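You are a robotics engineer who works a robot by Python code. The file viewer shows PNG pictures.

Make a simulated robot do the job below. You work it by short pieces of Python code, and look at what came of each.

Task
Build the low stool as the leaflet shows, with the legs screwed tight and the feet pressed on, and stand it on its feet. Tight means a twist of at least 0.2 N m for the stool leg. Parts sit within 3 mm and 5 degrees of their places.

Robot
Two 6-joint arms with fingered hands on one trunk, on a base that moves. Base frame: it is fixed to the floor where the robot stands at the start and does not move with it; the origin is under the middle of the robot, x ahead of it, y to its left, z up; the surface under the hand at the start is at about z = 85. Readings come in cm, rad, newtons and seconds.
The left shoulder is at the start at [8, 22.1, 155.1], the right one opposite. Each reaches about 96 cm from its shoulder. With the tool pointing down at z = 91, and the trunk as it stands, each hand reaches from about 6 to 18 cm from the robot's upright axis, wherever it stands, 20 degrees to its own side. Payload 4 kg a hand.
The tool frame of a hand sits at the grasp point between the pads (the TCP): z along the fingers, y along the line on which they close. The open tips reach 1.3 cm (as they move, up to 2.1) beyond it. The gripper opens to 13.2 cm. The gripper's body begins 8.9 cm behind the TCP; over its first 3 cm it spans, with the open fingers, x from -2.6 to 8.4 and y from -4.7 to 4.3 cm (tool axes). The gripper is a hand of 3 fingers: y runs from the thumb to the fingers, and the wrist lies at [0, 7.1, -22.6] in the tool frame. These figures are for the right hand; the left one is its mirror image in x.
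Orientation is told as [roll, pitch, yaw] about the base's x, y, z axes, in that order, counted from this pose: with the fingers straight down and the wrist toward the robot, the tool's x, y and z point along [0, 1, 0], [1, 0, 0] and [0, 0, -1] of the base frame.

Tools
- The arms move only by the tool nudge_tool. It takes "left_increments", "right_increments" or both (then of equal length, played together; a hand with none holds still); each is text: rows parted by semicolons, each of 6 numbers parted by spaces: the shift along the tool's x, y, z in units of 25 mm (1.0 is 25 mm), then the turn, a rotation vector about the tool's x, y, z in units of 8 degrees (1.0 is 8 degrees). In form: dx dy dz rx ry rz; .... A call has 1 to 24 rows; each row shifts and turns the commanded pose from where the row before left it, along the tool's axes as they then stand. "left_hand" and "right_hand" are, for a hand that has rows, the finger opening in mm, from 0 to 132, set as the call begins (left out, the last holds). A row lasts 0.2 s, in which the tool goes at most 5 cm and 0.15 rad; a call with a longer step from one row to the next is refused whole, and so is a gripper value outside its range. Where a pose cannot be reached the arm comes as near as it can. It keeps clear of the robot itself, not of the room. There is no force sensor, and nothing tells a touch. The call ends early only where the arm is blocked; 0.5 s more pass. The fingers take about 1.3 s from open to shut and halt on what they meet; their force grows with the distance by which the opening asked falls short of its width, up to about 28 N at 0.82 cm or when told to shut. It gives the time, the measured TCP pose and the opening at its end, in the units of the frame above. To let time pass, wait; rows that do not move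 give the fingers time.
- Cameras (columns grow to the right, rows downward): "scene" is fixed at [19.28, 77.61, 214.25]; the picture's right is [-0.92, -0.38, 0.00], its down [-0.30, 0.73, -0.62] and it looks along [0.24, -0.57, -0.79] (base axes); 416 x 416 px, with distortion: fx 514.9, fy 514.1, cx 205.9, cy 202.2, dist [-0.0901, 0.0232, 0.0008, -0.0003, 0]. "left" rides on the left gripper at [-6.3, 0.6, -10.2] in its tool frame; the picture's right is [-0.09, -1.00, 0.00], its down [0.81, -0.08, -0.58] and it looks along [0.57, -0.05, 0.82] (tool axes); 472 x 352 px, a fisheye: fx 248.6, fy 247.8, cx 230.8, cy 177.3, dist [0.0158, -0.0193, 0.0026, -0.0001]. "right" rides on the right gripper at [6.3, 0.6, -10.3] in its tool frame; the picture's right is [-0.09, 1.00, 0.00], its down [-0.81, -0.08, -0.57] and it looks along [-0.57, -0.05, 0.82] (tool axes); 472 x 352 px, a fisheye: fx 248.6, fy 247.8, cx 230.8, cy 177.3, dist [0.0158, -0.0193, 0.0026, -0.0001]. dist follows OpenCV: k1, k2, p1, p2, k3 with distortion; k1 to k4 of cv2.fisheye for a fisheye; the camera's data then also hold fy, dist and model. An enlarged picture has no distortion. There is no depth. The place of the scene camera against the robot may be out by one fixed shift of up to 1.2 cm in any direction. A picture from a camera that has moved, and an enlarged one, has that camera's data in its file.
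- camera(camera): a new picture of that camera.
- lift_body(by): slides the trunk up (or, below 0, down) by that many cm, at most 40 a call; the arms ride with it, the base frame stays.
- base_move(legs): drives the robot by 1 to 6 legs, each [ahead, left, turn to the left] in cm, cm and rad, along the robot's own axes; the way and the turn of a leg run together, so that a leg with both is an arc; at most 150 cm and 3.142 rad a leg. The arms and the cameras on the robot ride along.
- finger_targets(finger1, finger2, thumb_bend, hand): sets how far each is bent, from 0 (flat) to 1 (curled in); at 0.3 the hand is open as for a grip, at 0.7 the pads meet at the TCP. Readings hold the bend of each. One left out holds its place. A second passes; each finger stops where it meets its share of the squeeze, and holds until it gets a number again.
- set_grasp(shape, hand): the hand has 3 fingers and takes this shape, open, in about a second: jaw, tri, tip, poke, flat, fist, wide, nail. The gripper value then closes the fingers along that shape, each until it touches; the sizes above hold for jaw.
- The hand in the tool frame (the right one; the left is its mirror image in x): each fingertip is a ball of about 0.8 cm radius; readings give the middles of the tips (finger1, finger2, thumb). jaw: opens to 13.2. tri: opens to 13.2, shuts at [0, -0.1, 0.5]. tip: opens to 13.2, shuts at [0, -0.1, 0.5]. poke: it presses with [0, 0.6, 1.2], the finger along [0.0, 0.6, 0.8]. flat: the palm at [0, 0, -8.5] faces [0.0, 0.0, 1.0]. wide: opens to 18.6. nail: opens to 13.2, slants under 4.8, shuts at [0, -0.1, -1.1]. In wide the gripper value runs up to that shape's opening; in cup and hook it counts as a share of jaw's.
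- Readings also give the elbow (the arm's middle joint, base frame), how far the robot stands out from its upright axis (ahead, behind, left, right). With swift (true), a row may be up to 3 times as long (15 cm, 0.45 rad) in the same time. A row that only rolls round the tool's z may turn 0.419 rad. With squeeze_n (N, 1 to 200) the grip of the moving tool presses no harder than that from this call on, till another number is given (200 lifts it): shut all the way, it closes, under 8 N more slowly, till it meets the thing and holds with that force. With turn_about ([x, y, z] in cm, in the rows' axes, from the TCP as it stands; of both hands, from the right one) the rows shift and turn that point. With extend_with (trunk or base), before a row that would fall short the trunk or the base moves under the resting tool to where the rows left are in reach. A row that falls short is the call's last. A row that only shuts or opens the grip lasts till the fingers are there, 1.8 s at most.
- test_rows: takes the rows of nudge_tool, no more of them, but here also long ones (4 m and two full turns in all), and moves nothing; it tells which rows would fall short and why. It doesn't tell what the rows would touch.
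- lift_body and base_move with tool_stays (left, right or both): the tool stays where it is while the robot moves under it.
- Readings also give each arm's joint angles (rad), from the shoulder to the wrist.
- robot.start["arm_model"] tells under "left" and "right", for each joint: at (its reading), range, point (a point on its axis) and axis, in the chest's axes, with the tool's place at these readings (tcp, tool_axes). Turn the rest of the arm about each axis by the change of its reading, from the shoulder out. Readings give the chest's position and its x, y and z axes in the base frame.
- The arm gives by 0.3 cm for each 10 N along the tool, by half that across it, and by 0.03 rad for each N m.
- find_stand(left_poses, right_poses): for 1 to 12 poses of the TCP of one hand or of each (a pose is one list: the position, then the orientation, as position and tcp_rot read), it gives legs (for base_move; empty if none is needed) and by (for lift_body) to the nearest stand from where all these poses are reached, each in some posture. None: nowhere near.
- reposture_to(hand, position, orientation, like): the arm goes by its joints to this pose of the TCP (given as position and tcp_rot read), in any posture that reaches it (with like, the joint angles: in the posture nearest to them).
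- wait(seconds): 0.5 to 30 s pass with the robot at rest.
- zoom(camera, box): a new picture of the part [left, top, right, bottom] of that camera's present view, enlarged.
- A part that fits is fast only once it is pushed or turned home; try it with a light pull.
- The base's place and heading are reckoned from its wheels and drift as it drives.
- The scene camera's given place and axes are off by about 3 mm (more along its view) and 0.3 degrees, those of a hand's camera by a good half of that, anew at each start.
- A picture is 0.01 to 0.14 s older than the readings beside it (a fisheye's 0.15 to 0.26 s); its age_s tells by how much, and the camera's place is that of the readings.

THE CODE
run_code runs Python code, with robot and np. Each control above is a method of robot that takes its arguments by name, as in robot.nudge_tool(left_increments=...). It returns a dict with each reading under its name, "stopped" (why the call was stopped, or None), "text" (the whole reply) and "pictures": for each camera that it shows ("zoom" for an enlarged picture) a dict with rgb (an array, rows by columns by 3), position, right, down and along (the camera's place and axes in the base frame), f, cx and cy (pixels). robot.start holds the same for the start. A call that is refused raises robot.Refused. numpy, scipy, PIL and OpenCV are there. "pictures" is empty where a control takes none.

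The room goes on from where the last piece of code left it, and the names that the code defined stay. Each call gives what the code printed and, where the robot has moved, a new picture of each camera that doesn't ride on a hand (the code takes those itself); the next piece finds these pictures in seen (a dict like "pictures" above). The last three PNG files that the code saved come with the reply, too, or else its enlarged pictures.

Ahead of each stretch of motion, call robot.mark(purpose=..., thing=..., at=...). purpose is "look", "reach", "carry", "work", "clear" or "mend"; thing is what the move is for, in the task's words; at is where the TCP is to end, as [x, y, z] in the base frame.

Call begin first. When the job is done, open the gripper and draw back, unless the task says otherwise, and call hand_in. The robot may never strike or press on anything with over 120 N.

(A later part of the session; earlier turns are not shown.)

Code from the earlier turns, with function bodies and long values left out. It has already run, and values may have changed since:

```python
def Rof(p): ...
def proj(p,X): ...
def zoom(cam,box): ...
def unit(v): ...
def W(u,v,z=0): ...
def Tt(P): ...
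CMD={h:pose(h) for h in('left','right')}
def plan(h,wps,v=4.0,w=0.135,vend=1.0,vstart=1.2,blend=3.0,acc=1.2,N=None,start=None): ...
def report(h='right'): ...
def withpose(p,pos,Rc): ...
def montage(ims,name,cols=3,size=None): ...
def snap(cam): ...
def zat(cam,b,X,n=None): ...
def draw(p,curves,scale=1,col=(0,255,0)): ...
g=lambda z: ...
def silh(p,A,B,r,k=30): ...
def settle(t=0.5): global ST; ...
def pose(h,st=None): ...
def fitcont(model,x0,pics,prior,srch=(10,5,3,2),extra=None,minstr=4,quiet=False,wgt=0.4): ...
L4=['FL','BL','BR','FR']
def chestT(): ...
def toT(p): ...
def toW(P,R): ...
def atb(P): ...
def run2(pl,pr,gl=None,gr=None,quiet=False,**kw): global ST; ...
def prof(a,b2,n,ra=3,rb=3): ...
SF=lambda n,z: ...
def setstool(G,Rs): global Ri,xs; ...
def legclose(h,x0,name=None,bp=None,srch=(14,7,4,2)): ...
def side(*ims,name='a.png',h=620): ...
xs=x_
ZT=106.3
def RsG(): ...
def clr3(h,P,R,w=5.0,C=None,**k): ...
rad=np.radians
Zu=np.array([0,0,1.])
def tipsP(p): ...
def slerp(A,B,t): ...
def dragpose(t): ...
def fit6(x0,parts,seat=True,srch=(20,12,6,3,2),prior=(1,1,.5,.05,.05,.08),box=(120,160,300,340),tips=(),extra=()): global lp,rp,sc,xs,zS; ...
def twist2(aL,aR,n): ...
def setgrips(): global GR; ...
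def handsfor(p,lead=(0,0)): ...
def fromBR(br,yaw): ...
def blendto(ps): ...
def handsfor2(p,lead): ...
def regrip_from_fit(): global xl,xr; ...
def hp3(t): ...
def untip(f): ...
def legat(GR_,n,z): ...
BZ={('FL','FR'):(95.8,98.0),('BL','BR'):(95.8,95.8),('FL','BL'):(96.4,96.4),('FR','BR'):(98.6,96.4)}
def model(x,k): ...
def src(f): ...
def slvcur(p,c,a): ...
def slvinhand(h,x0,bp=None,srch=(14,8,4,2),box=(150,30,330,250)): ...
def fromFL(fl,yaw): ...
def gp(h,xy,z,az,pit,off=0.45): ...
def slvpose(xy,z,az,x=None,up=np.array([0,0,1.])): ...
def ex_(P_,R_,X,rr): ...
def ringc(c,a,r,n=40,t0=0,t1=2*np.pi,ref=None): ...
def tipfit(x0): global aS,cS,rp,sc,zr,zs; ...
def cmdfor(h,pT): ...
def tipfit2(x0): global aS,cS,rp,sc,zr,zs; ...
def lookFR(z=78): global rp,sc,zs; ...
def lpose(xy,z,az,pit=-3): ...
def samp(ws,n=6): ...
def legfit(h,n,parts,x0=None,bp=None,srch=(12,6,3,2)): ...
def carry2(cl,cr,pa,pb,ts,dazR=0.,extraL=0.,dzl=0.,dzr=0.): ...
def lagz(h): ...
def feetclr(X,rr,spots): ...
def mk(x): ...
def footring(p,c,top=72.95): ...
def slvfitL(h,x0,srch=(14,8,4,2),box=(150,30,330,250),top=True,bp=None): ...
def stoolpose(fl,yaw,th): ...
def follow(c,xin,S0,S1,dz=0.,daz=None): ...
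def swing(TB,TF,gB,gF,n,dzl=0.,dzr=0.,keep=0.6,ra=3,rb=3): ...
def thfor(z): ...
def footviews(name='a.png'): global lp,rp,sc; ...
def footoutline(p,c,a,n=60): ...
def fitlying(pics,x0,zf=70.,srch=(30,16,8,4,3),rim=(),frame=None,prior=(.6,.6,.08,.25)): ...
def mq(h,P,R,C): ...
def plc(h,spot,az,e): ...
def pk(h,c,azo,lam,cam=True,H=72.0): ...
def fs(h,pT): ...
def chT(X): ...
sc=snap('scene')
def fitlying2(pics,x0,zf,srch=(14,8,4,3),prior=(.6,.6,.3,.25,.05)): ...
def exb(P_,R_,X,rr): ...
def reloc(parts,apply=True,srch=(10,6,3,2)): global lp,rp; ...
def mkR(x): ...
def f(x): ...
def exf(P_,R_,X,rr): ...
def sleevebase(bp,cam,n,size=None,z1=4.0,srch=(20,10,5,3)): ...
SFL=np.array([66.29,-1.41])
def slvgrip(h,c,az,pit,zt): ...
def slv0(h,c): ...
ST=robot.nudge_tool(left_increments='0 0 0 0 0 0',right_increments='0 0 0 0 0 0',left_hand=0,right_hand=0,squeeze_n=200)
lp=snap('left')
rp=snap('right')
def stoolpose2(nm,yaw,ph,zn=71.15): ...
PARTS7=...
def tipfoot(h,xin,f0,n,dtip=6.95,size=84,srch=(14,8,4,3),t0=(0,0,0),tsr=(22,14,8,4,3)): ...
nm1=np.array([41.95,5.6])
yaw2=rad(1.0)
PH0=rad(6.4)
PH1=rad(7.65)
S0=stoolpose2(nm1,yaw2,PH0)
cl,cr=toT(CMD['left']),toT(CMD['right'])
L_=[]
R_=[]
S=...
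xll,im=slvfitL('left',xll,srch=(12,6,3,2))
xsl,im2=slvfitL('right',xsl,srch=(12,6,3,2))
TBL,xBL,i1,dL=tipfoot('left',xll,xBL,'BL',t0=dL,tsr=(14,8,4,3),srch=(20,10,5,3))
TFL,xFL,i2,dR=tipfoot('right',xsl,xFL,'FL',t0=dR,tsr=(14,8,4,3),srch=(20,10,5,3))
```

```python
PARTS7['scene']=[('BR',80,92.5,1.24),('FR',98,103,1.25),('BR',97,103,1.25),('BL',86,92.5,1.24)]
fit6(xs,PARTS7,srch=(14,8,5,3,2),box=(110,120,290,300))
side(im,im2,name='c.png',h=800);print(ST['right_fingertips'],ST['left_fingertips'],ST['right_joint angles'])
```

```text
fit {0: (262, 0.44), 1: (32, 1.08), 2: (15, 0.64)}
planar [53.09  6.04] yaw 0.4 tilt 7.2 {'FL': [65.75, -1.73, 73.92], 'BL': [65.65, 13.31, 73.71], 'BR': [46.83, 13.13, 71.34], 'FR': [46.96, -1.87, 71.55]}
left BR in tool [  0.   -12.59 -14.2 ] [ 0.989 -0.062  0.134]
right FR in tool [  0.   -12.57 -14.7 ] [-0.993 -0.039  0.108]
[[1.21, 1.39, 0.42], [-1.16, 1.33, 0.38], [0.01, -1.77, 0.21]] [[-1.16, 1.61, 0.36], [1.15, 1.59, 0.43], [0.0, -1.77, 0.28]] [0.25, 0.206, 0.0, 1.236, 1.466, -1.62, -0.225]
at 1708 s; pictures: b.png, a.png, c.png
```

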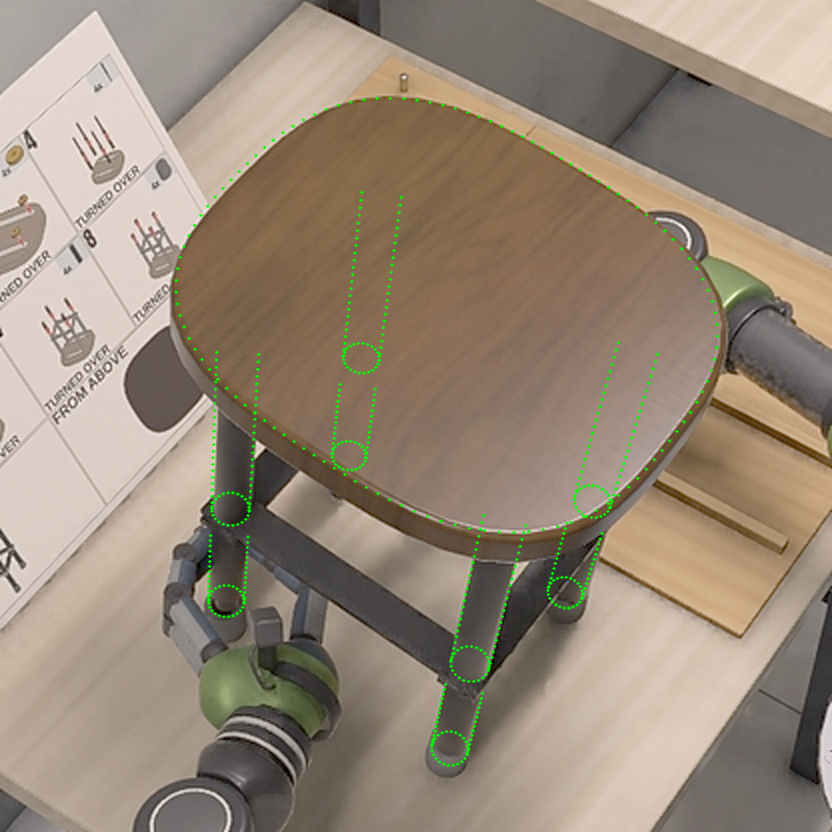

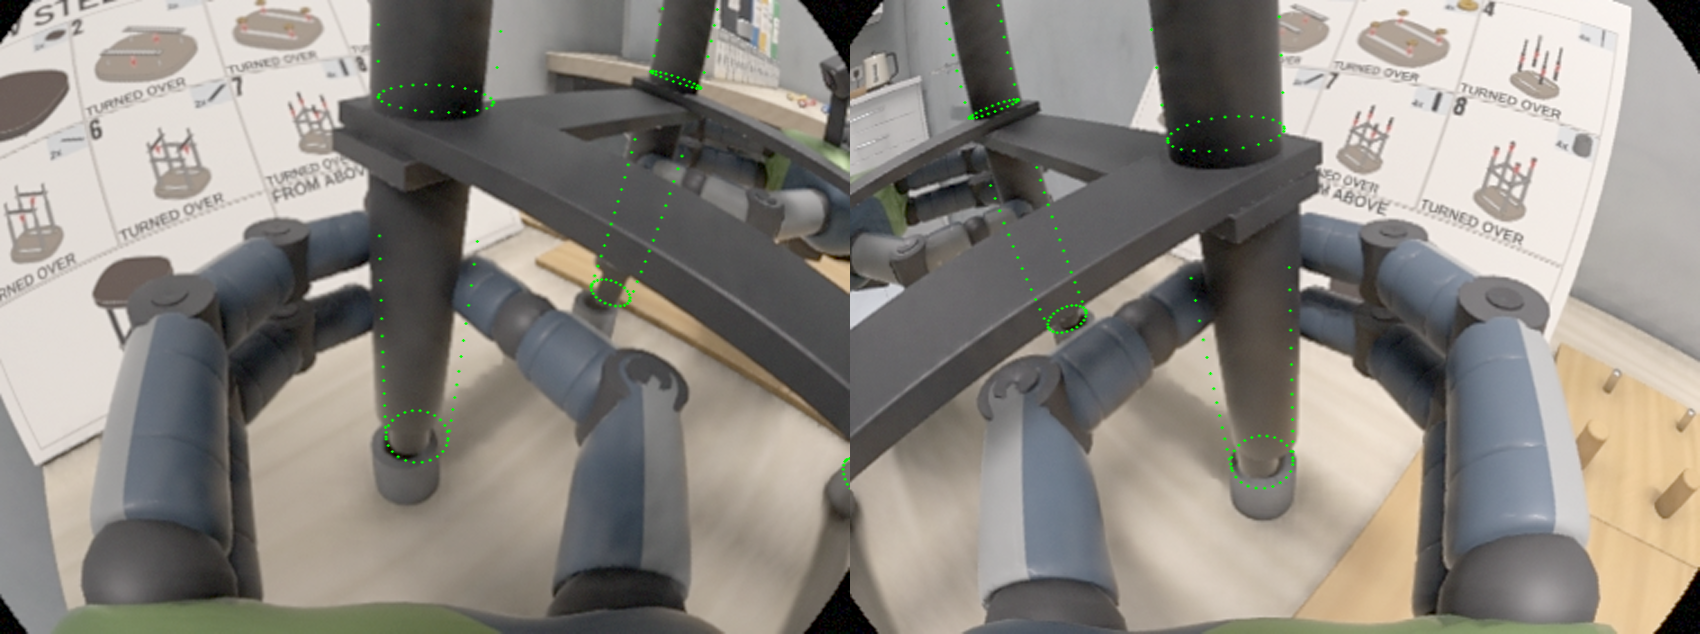

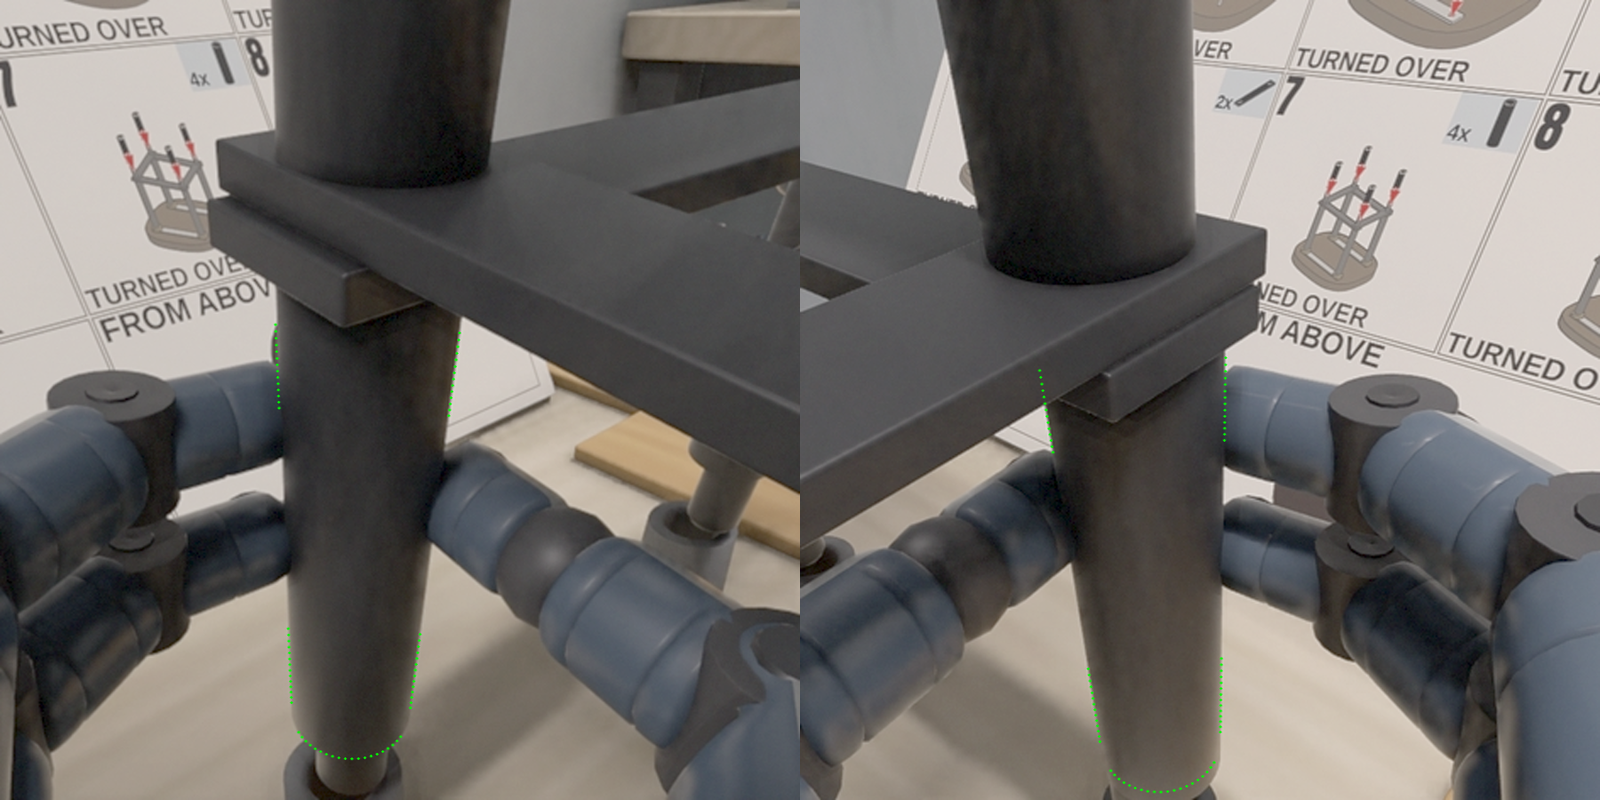

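```python
def tips2(T0s,F0s,name='a.png',srch=(22,14,8,4,3)):
    global lp,rp
    lp=snap('left');rp=snap('right');Rs,G=RsG();al=W(*(-Rs[:,2]));out=[];ims=[]
    for T0,F0_,own in zip(T0s,F0s,(0,1)):
        pics=[zat(c,b_,W(F0_[0],F0_[1],72.8),84 if k==own else 52) for k,(c,b_) in enumerate((('left',lp),('right',rp)))]
        mt=lambda x,k:silh(pics[k],W(*x)+0.25*al,W(*x)+(0.8 if k==own else 1.3)*al,0.79,10)+[ringc(W(*x)+0.2*al,al,0.79,14,-1.1,1.1,pics[k]['position'])]
        T=fitcont(mt,np.array(T0,float),pics,np.array([.4,.4,.4]),srch=srch,minstr=1.0,quiet=True)
        mf=lambda x,k:[ringc(W(x[0],x[1],72.95+x[2]),Zu,1.38,40,-1.9,1.9,pics[k]['position'])]+([ringc(W(x[0],x[1],70.17+x[2]),Zu,1.5,20,-1.0,1.0,pics[k]['position'])] if k==own else [])
        F=fitcont(mf,np.r_[F0_[:2],0.],pics,np.array([.4,.4,.1]),srch=srch,minstr=1.5,quiet=True)
        print('tip',T.round(2),'foot',F.round(2),'foot-tip',(F[:2]-T[:2]).round(2),'height',round(T[2]-72.95-F[2],2));out+=[T,F]
        ims+=[draw(dict(p,rgb=g(p)),mt(T,k)+mf(F,k),640/p['rgb'].shape[0]) for k,p in enumerate(pics)]
    montage(ims,name,cols=2,size=640);return out
TBL,xBL,TFL,xFL=tips2([TBL,TFL+[0.1,0.1,-0.15]],[xBL,xFL])
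```

```text
tip [65.92 13.51 73.24] foot [66.13 13.6  -0.  ] foot-tip [0.21 0.09] height 0.3
tip [65.82 -1.57 73.27] foot [66.33 -1.44  0.03] foot-tip [0.51 0.13] height 0.29
at 1708 s; pictures: a.png
```

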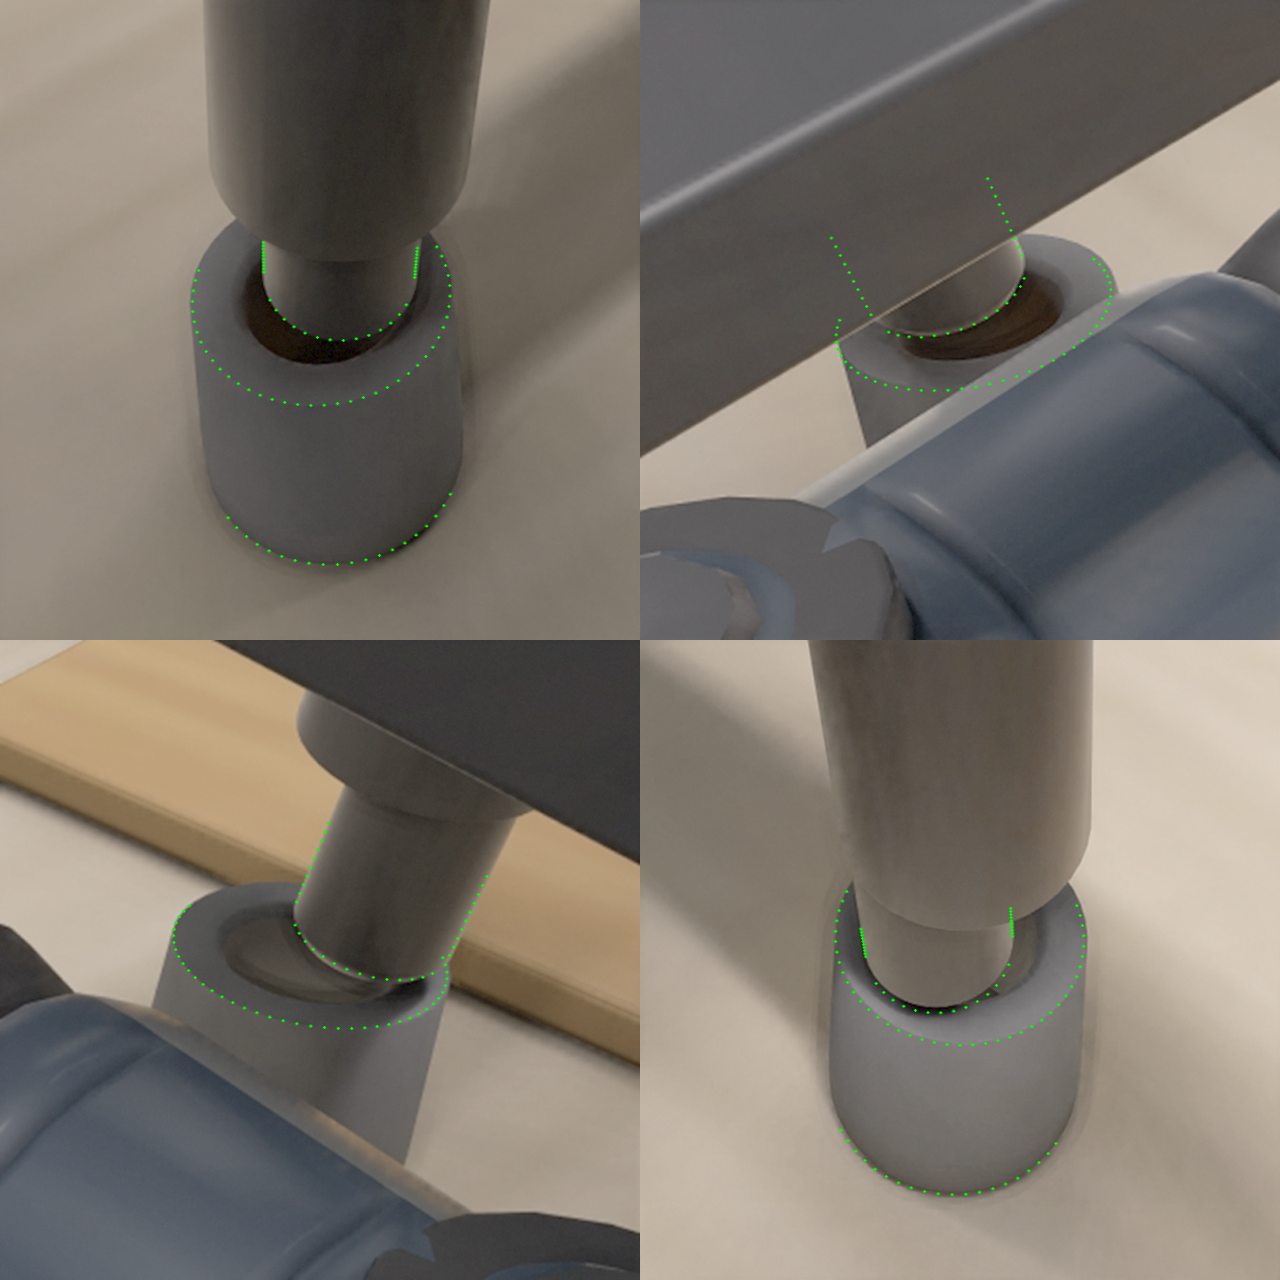

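```python
cl,cr=toT(CMD['left']),toT(CMD['right']);ts=(0.35,0.75,1.0)
run2([toW(cl[0]+np.array([0.17,0.08,0.08])*t,cl[1]) for t in ts],[toW(cr[0]+np.array([0.55,0.12,0.08])*t,cr[1]) for t in ts]);settle();report('left');report('right');print(ST['left_width'],ST['right_width'])
TBL,xBL,TFL,xFL=tips2([TBL+[0.15,0.05,0.05],TFL+[0.4,0.1,0.05]],[xBL,xFL])
```

```text
left t=1708.7 tab [64.878 13.969 81.31 ] yaw_t 50.5 err [-0.211  0.054 -0.766] [0.007 0.01  0.002] w 2.12 chest z 127.85 stopped: None
right t=1708.7 tab [65.564 -1.761 82.33 ] yaw_t -50.2 err [-0.31   0.086  0.07 ] [-0.     0.007  0.003] w 2.22 chest z 127.85 stopped: None
left t=1709.2 tab [64.907 13.977 81.34 ] yaw_t 50.5 err [-0.182  0.062 -0.736] [0.007 0.01  0.002] w 2.12 chest z 127.86 stopped: None
right t=1709.2 tab [65.59  -1.743 82.37 ] yaw_t -50.2 err [-0.284  0.104  0.11 ] [-0.     0.007  0.003] w 2.22 chest z 127.86 stopped: None
2.12 2.22
tip [66.22 13.65 73.18] foot [66.06 13.62  0.04] foot-tip [-0.15 -0.02] height 0.19
tip [66.24 -1.4  73.18] foot [66.32 -1.44 -0.07] foot-tip [ 0.08 -0.04] height 0.29
at 1709 s; pictures: scene, a.png
```

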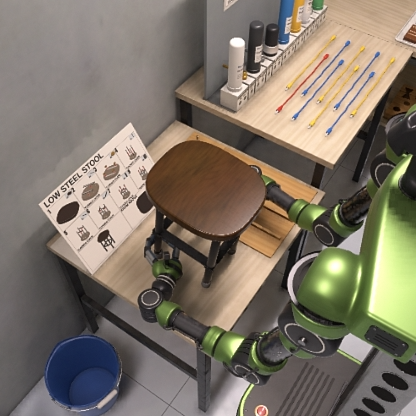

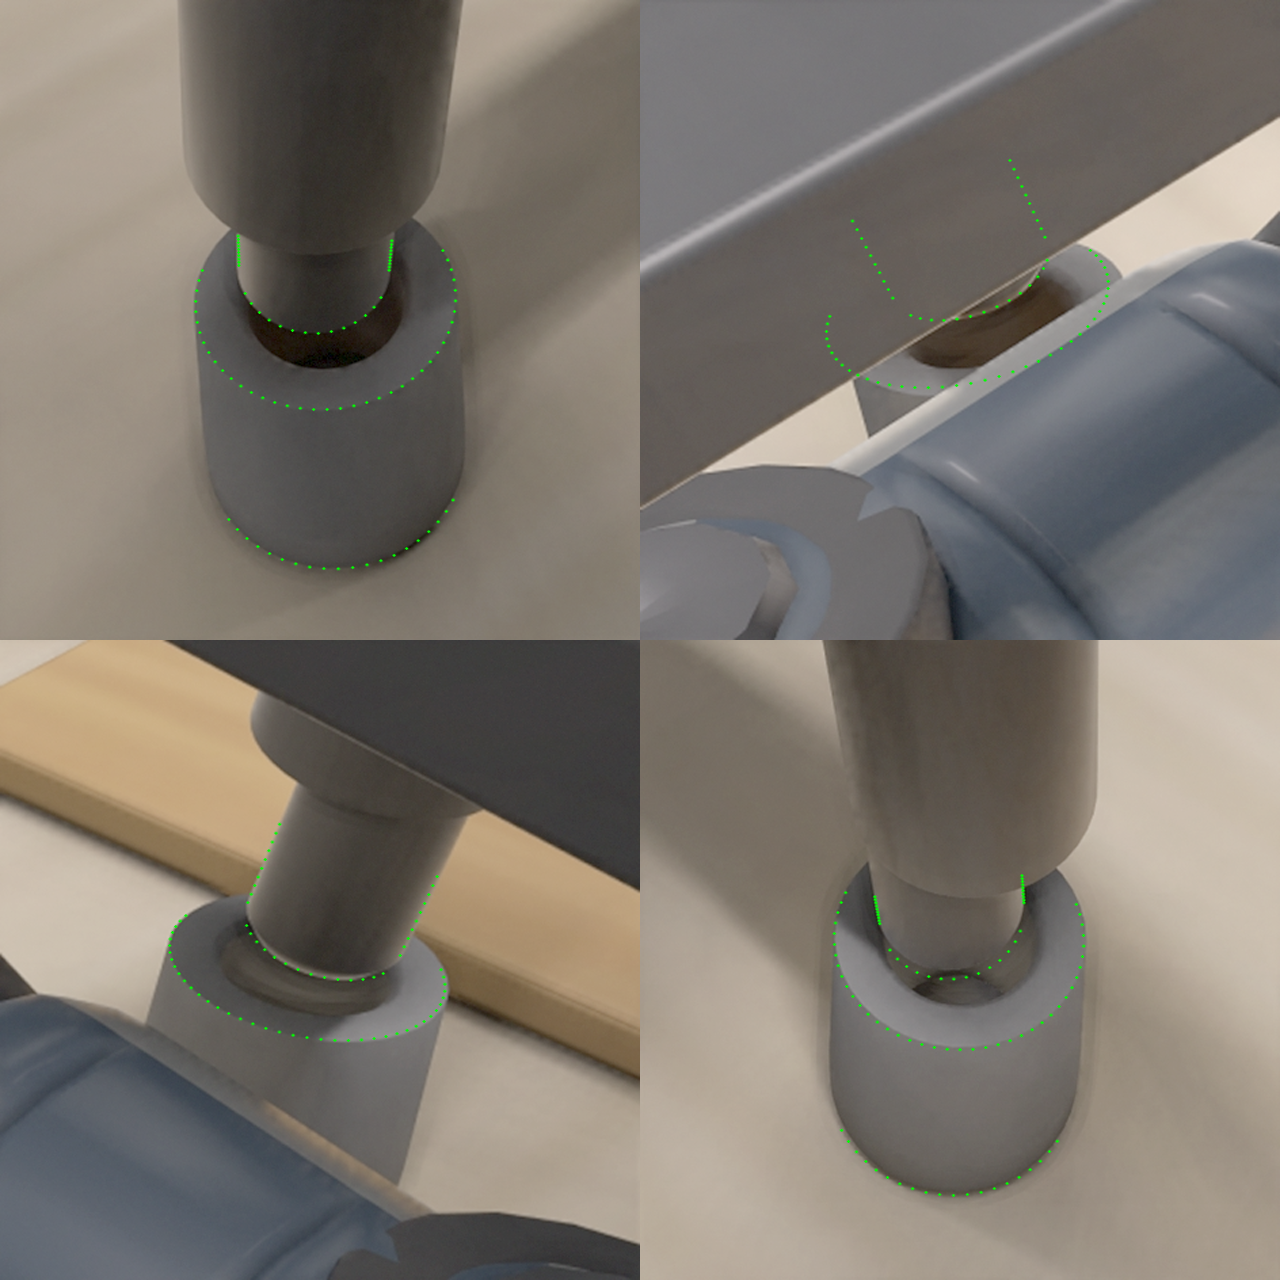

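```python
nm2=np.array([47.4,5.85]);yaw2=rad(0.3);PH0=rad(6.1)
S0=stoolpose2(nm2,yaw2,PH0);print({n:(S0[0]+S0[1]@SF(n,ZT)).round(2) for n in L4})
cl,cr=toT(CMD['left']),toT(CMD['right']);L_=[];R_=[]
for t in (0.12,0.28,0.45,0.65,0.85,1.0):
    S=stoolpose2(nm2,yaw2,PH0-rad(3.2)*t);a=follow(cl,xll,S0,S);b_=follow(cr,xsl,S0,S,-0.1*t);L_.append((a[0]-W(0.15*t,0,0),a[1]));R_.append((b_[0]-W(0.3*t,0,0),b_[1]))
run2(L_,R_);settle();report('left');report('right');print(ST['left_width'],ST['right_width'])
setstool(*S)
def footviews2(name='a.png'):
    global lp,rp,sc
    lp=snap('left');rp=snap('right')
    ims=[g(zat('left',lp,W(xBL[0],xBL[1],72.5),84)),g(zat('right',rp,W(xFL[0],xFL[1],72.5),84)),g(zat('left',lp,W(xFL[0],xFL[1],72.5),52))]
    side(*ims,name=name,h=620)
footviews2()
```

```text
{'FL': array([66.16, -1.59, 73.22]), 'BL': array([66.09, 13.46, 73.22]), 'BR': array([47.23, 13.35, 71.21]), 'FR': array([47.33, -1.65, 71.21])}
left t=1710.9 tab [65.552 13.973 80.39 ] yaw_t 50.1 err [-0.019  0.07  -0.601] [ 0.005  0.009 -0.001] w 2.12 chest z 127.8 stopped: None
right t=1710.9 tab [66.264 -1.739 81.57 ] yaw_t -50.2 err [0.025 0.12  0.534] [0.006 0.002 0.   ] w 2.22 chest z 127.8 stopped: None
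left t=1711.5 tab [65.549 13.982 80.39 ] yaw_t 50.1 err [-0.021  0.079 -0.601] [ 0.005  0.009 -0.001] w 2.12 chest z 127.8 stopped: None
right t=1711.5 tab [66.262 -1.729 81.58 ] yaw_t -50.2 err [0.022 0.13  0.544] [0.006 0.001 0.   ] w 2.22 chest z 127.8 stopped: None
2.12 2.22
at 1712 s; pictures: scene, a.png
```

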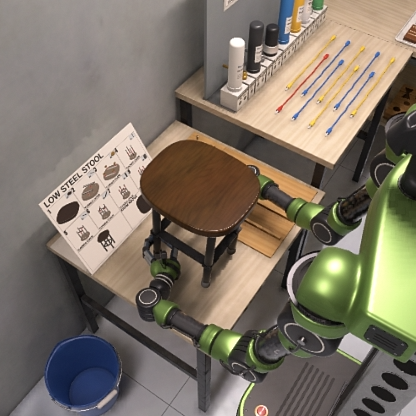

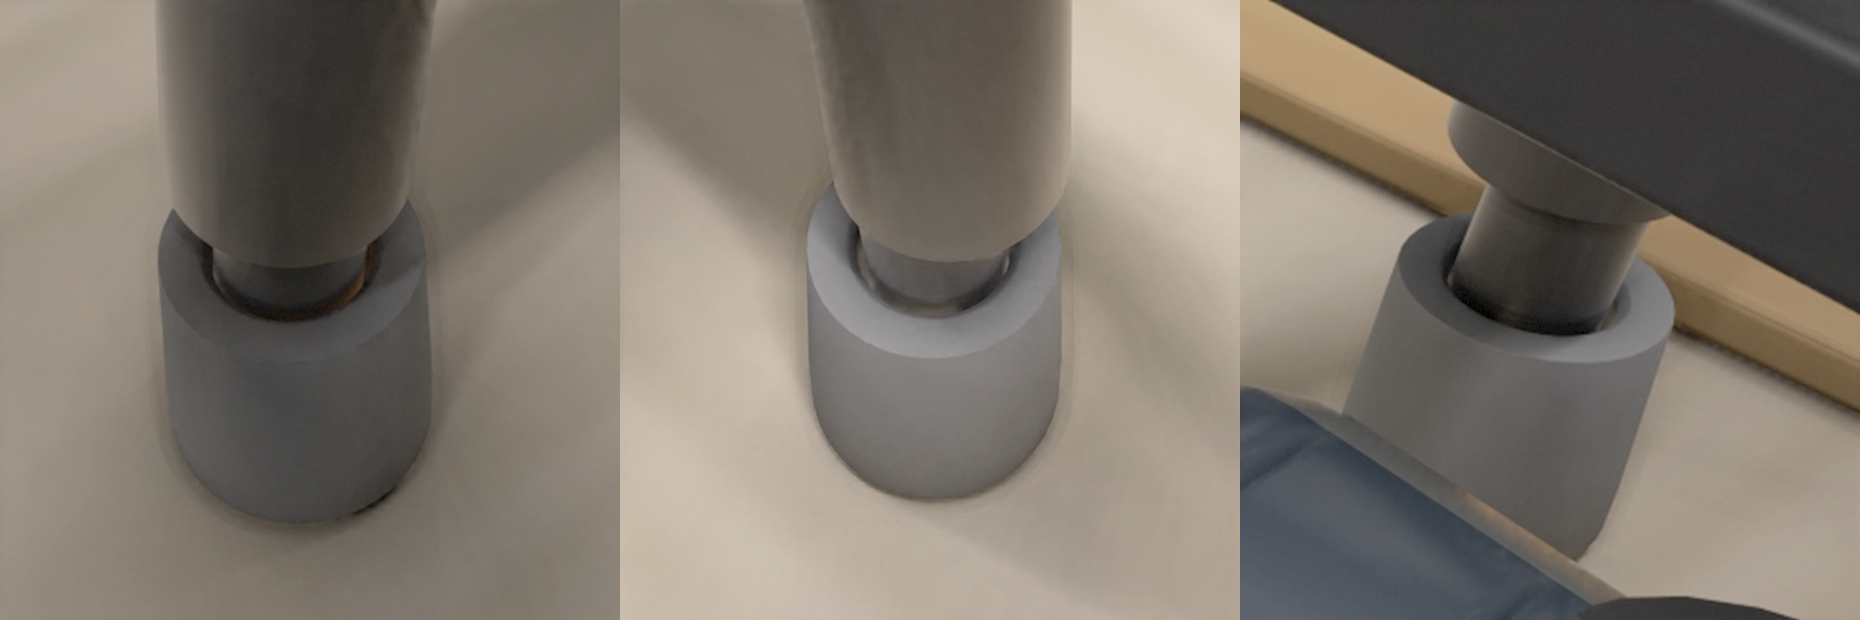

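```python
PH0=rad(3.3);S0=stoolpose2(nm2,yaw2,PH0);cl,cr=toT(CMD['left']),toT(CMD['right']);L_=[];R_=[]
for t in (0.2,0.45,0.7,0.88,1.0):
    S=stoolpose2(nm2,yaw2,PH0-rad(3.2)*t);a=follow(cl,xll,S0,S,-0.3*t);b_=follow(cr,xsl,S0,S,0.1*t);L_.append((a[0]-W(0.1*t,0,0),a[1]));R_.append((b_[0]-W(0.25*t,0,0),b_[1]))
run2(L_,R_);settle();report('left');report('right');print(ST['left_width'],ST['right_width'])
setstool(*S);footviews2('c.png')
side(g(lp),g(rp),name='a.png',h=680)
```

```text
left t=1712.9 tab [66.132 13.908 79.17 ] yaw_t 49.9 err [ 0.09   0.017 -0.411] [-0.001  0.005 -0.001] w 2.09 chest z 127.82 stopped: None
right t=1712.9 tab [66.478 -1.907 80.19 ] yaw_t -50.1 err [-0.108 -0.035  0.196] [ 0.002 -0.002 -0.003] w 2.21 chest z 127.82 stopped: None
left t=1713.5 tab [66.127 13.886 79.17 ] yaw_t 49.9 err [ 0.086 -0.005 -0.411] [-0.001  0.005 -0.001] w 2.09 chest z 127.82 stopped: None
right t=1713.5 tab [66.456 -1.903 80.19 ] yaw_t -50.1 err [-0.13  -0.031  0.196] [ 0.002 -0.002 -0.003] w 2.21 chest z 127.82 stopped: None
2.09 2.21
at 1714 s; pictures: scene, c.png, a.png
```

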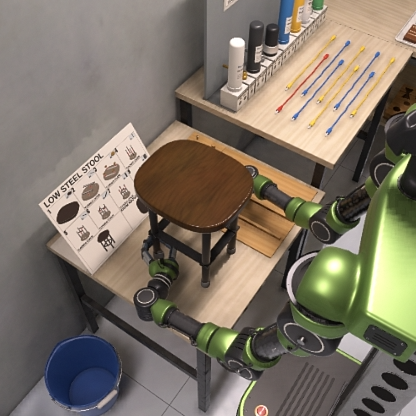

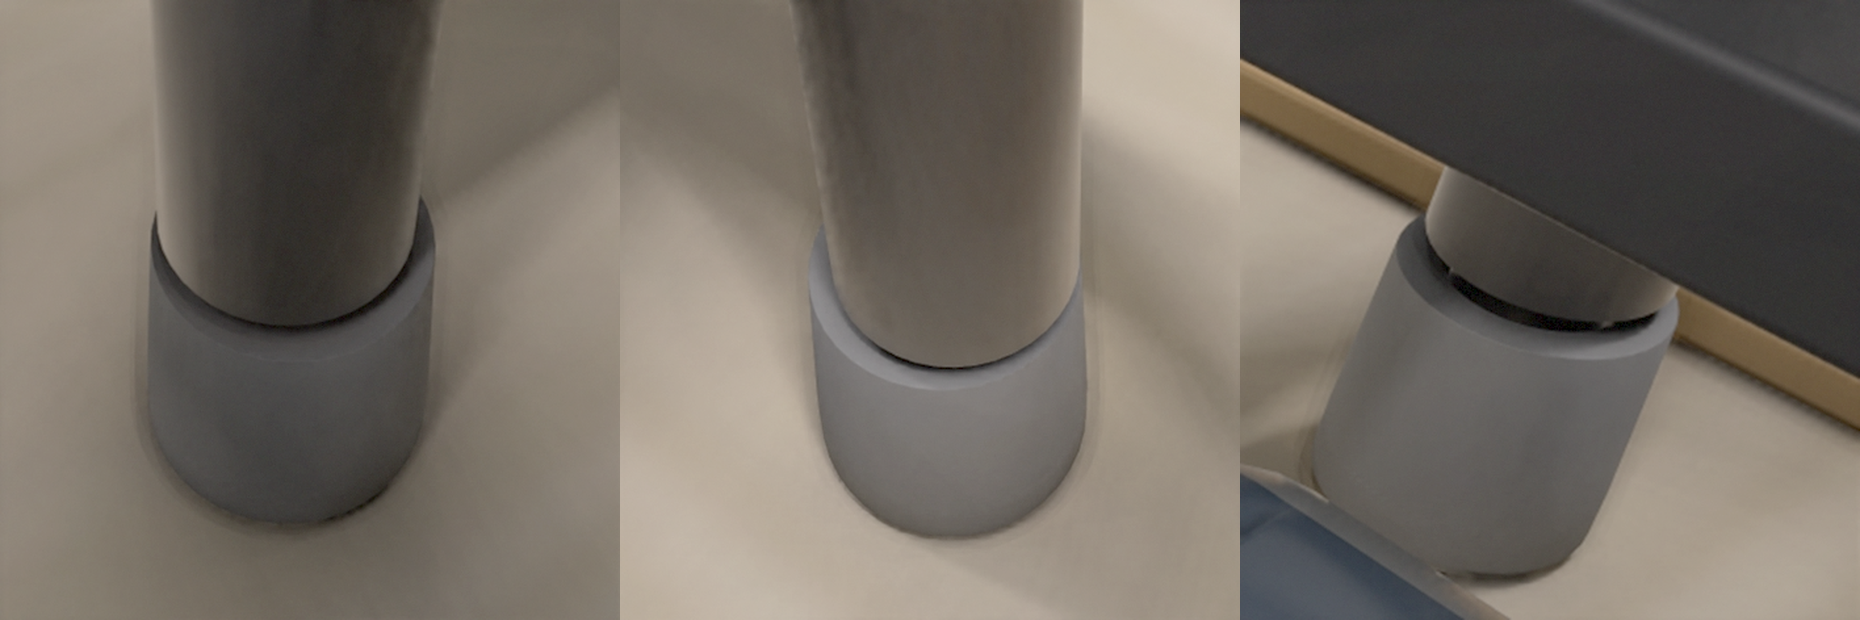

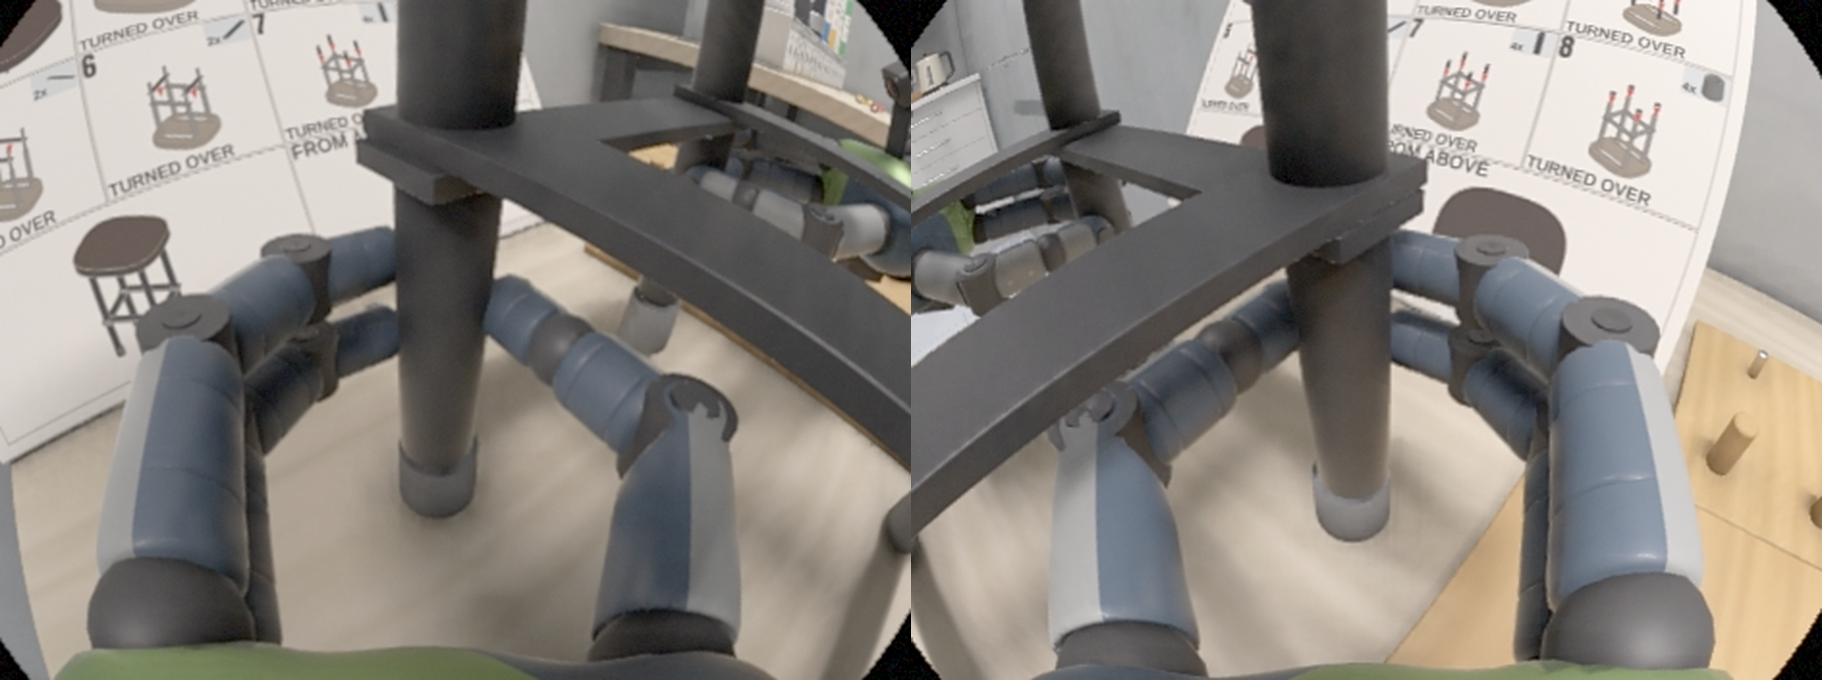

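```python
robot.mark(purpose='clear',thing='sleeve',at=atb(CMD['right'][0]-CMD['right'][1][:,2]*4))
ST=robot.nudge_tool(left_increments='0 0 0 0 0 0',right_increments='0 0 0 0 0 0',left_hand=46,right_hand=46);settle();report('left');report('right')
BZ.update({('FL','FR'):(93.7,93.7),('BL','BR'):(93.7,93.7),('FL','BL'):(94.3,94.3),('FR','BR'):(94.3,94.3)})
setstool(*stoolpose2(nm2,yaw2,0.0,71.0))
PARTS8={'scene':[('BR',80,92.5,1.24),('FR',96,103,1.25),('BR',96,103,1.25),('BL',86,92.5,1.24)],'right':[('BL',90,93,1.24),('FL',91.5,93.2,1.24),('FL',99,103.5,1.23)],'left':[('FL',90,93,1.24),('BL',91.5,93.2,1.24),('BL',97,103.5,1.23)]}
fit6(xs,PARTS8,srch=(14,8,5,3,2),box=(110,120,290,300));footviews2('c.png')
```

```text
left t=1715.2 tab [65.982 14.032 79.35 ] yaw_t 49.9 err [-0.059  0.141 -0.231] [-0.001  0.002 -0.001] w 4.64 chest z 127.8 stopped: None
right t=1715.2 tab [66.463 -1.963 80.06 ] yaw_t -50.1 err [-0.123 -0.092  0.066] [ 0.002 -0.003 -0.002] w 4.54 chest z 127.8 stopped: None
fit {0: (257, 0.67), 1: (54, 0.52), 2: (63, 0.46)}
planar [57.06  5.99] yaw 0.7 tilt 0.5 {'FL': [66.85, -1.49, 71.07], 'BL': [66.65, 13.56, 71.02], 'BR': [47.68, 13.29, 70.87], 'FR': [47.91, -1.72, 70.91]}
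left BR in tool [  0.   -12.32 -13.67] [ 0.992 -0.058  0.113]
right FR in tool [  0.   -12.1  -14.19] [-0.993 -0.055  0.102]
at 1715 s; pictures: scene, b.png, a.png, c.png
```

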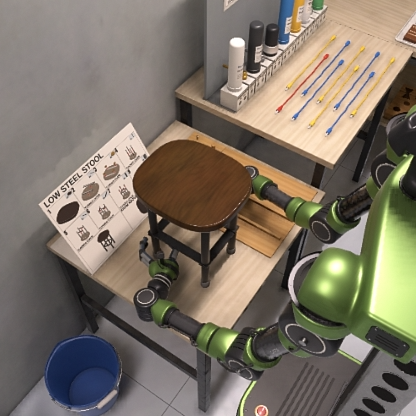

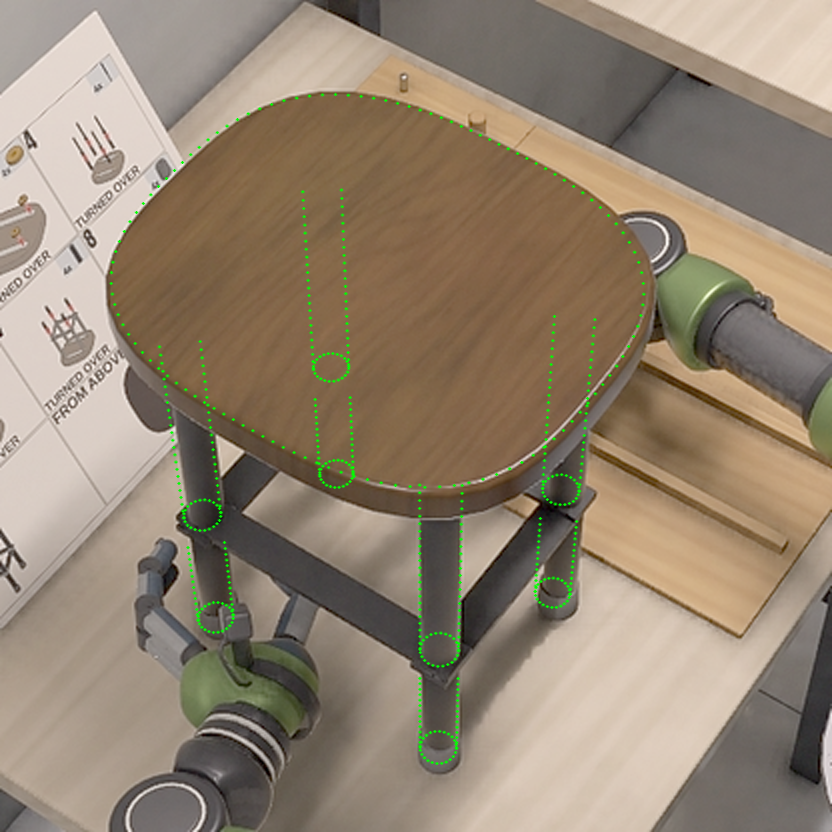

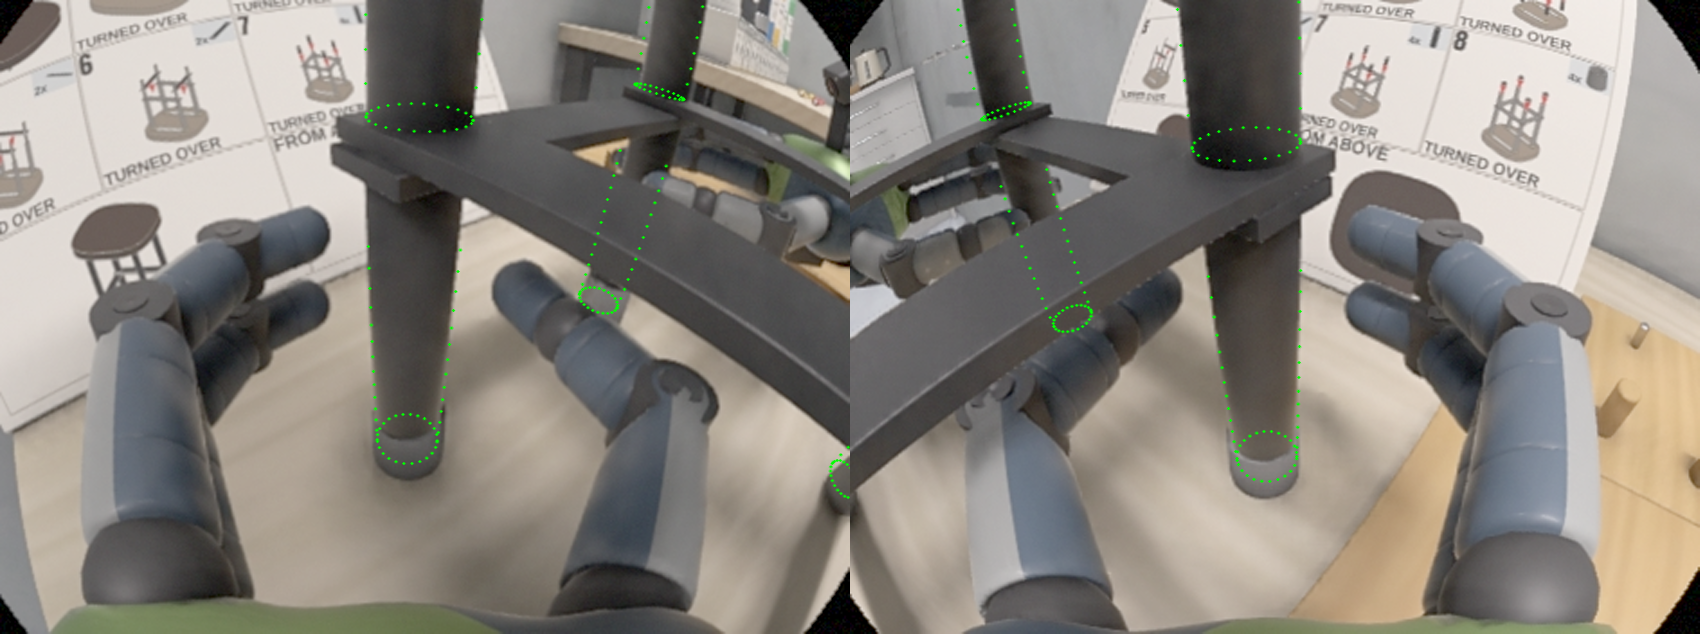

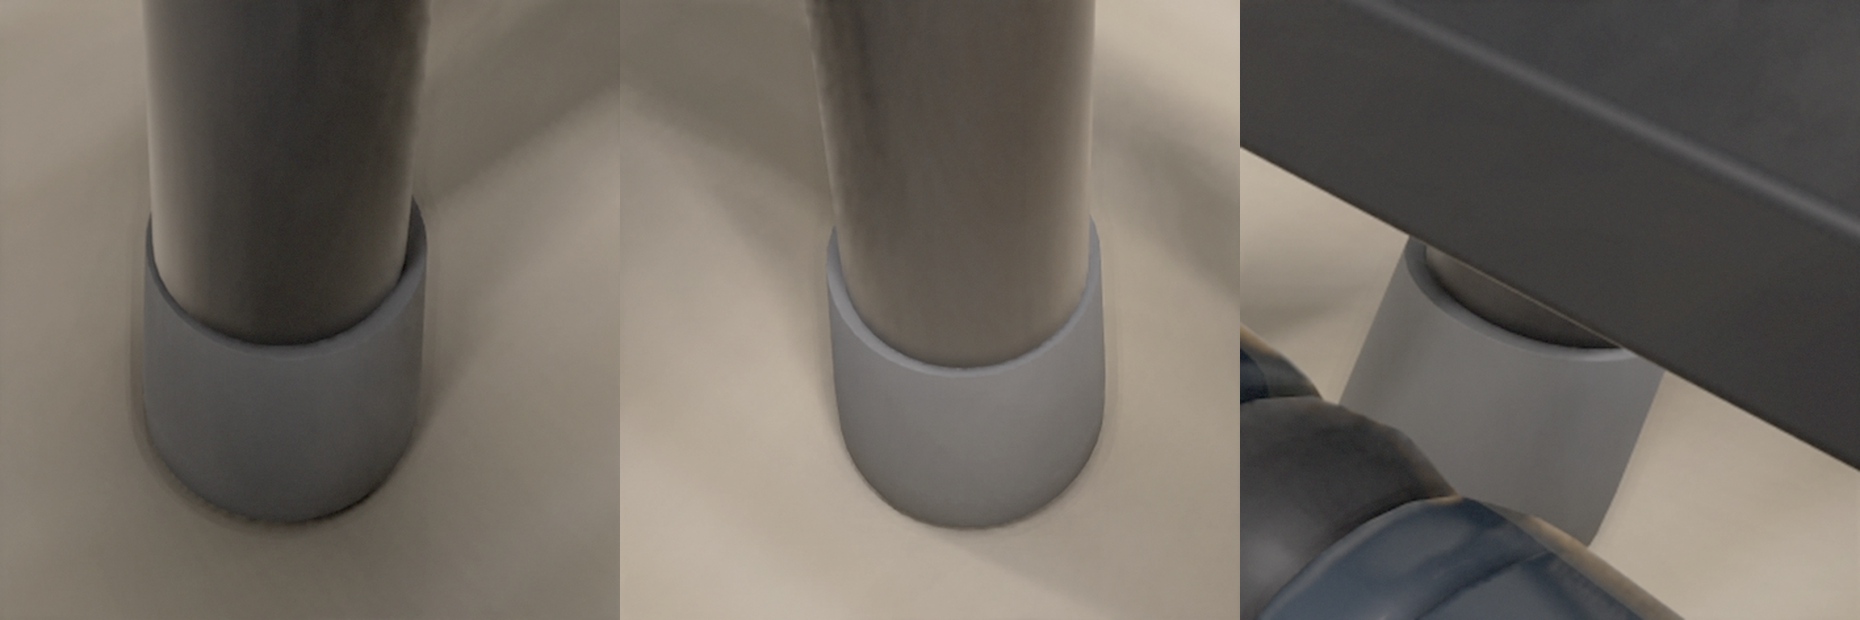

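```python
setstool(*stoolpose2(np.array([47.6,5.85]),rad(0.5),0.0,71.0));Rs,G=RsG();tN={n:(G+Rs@SF(n,ZT)) for n in L4};print(tN)
C_=chestT();zT=90.0
cl,cr=toT(CMD['left']),toT(CMD['right'])
for a in(-60,-56,-52,-40,-24,-20): p=gp('left',tN['BL'],zT,a,-2,0.35);print('L',a,mq('left',*p,C_)[1],clr3('left',*p,w=4.6,skip=('BL',)))
for a in(20,24,40,50,54,58): p=gp('right',tN['FL'],zT,a,-2,0.35);print('R',a,mq('right',*p,C_)[1],clr3('right',*p,w=4.6,skip=('FL',)))
gl_=gp('left',tN['BL'],zT,-54,-2,0.35);gr_=gp('right',tN['FL'],zT,24,-2,0.35)
def wayup(h,c,g_,s):
    fw=unit(c[1][:,2]*[1,1,0]);p1=c[0]-fw*3.2+[0,0.3*s,-0.3];p2=c[0]-fw*4.5+[0,3.6*s,0];p3=np.r_[p2[:2]+[-0.3,0.3*s],87.5]
    return [(p1,c[1]),(p2,slerp(c[1],g_[1],0.15)),(p3,slerp(c[1],g_[1],0.7)),(g_[0]-g_[1][:,2]*4.5,g_[1]),(g_[0]-g_[1][:,2]*2.0,g_[1])]
wl=[toW(*p) for p in wayup('left',cl,gl_,1)];wr=[toW(*p) for p in wayup('right',cr,gr_,-1)]
kw_=dict(v=2.8,vstart=0.8,vend=0.8,blend=1.8);n=max(len(plan('left',wl,**kw_)),len(plan('right',wr,**kw_)));pl_=plan('left',wl,N=n,**kw_);pr_=plan('right',wr,N=n,**kw_)
for a,b_ in zip(pl_,pr_):print(Tt(a[0]).round(1),clr3('left',*toT(a),w=4.6),'|',Tt(b_[0]).round(1),clr3('right',*toT(b_),w=4.6))
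```

```text
{'FL': array([66.617, -1.517, 70.92 ]), 'BL': array([66.494, 13.532, 70.92 ]), 'BR': array([47.523, 13.353, 70.92 ]), 'FR': array([47.677, -1.653, 70.92 ])}
L -60 0.2 (4.3, 15.2, 0.2)
L -56 0.28 (4.2, 15.5, 0.28)
L -52 0.35 (4.2, 15.7, 0.35)
L -40 0.61 (4.2, 15.1, 0.61)
L -24 0.74 (2.5, 15.2, 0.94)
L -20 0.69 (1.2, 15.2, 0.91)
R 20 0.73 (0.9, 13.4, 0.82)
R 24 0.72 (2.2, 13.3, 0.72)
R 40 0.37 (4.2, 13.5, 0.37)
R 50 0.18 (4.2, 13.4, 0.18)
R 54 0.1 (4.2, 12.9, 0.1)
R 58 0.03 (4.2, 12.4, 0.03)
[65.2 14.7 79.5] (1.2, 7.1, 0.62) | [65.7 -2.7 79.9] (0.9, 5.3, 0.37)
[63.8 16.3 79.3] (2.2, 7.0, 0.57) | [64.3 -4.4 79.8] (1.9, 5.2, 0.33)
[63.  18.6 79.5] (3.1, 7.0, 0.5) | [63.5 -6.8 79.9] (2.7, 5.1, 0.3)
[62.5 20.4 80.8] (3.1, 8.3, 0.4) | [63.1 -8.4 81.5] (2.3, 6.4, 0.31)
[62.4 20.5 83.3] (2.4, 10.7, 0.34) | [63.  -8.5 84.1] (1.6, 8.6, 0.35)
[62.3 20.6 85.8] (3.0, 13.0, 0.29) | [62.8 -8.5 86.6] (2.7, 10.0, 0.41)
[62.6 19.9 88.1] (4.2, 15.0, 0.25) | [62.6 -6.9 88.4] (3.5, 12.1, 0.5)
[63.4 18.1 89.6] (3.8, 15.9, 0.24) | [62.3 -4.6 89.6] (2.8, 13.2, 0.6)
[64.4 16.4 90.1] (2.2, 16.1, 0.26) | [63.4 -3.  90.1] (1.5, 13.6, 0.67)
[65.1 15.4 90.1] (1.5, 16.2, 0.28) | [64.5 -2.5 90.1] (1.5, 13.5, 0.69)
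at 1715 s; pictures: none, as the robot has not moved
```

```python
robot.mark(purpose='reach',thing='stool leg',at=atb(toW(*gr_)[0]))
run2(pl_,pr_);settle();report('left');report('right')
xl,i1=legclose('left',[0,2.35,0,-0.035],srch=(20,10,5,2));xr,i2=legclose('right',[0,2.35,0,-0.035],srch=(20,10,5,2))
side(i1,i2,name='a.png',h=640)
```

```text
left t=1717.9 tab [65.232 15.503 90.   ] yaw_t 36.3 err [ 0.119  0.071 -0.082] [-0.003  0.     0.005] w 4.64 chest z 127.8 stopped: None
right t=1717.9 tab [64.34 -2.43 90.26] yaw_t -66.2 err [-0.132  0.043  0.178] [ 0.004 -0.001 -0.004] w 4.54 chest z 127.8 stopped: None
left t=1718.4 tab [65.242 15.506 89.98 ] yaw_t 36.3 err [ 0.129  0.074 -0.102] [-0.001  0.003  0.006] w 4.64 chest z 127.8 stopped: None
right t=1718.4 tab [64.362 -2.434 90.25 ] yaw_t -66.1 err [-0.11   0.039  0.168] [ 0.004 -0.001 -0.002] w 4.54 chest z 127.8 stopped: None
fit {0: (88, 0.07)}
left leg in hand y,z,slopes [ 0.073  2.503 -0.006 -0.025]
fit {0: (88, 0.01)}
right leg in hand y,z,slopes [ 0.047  2.437 -0.004 -0.03 ]
at 1718 s; pictures: scene, a.png
```

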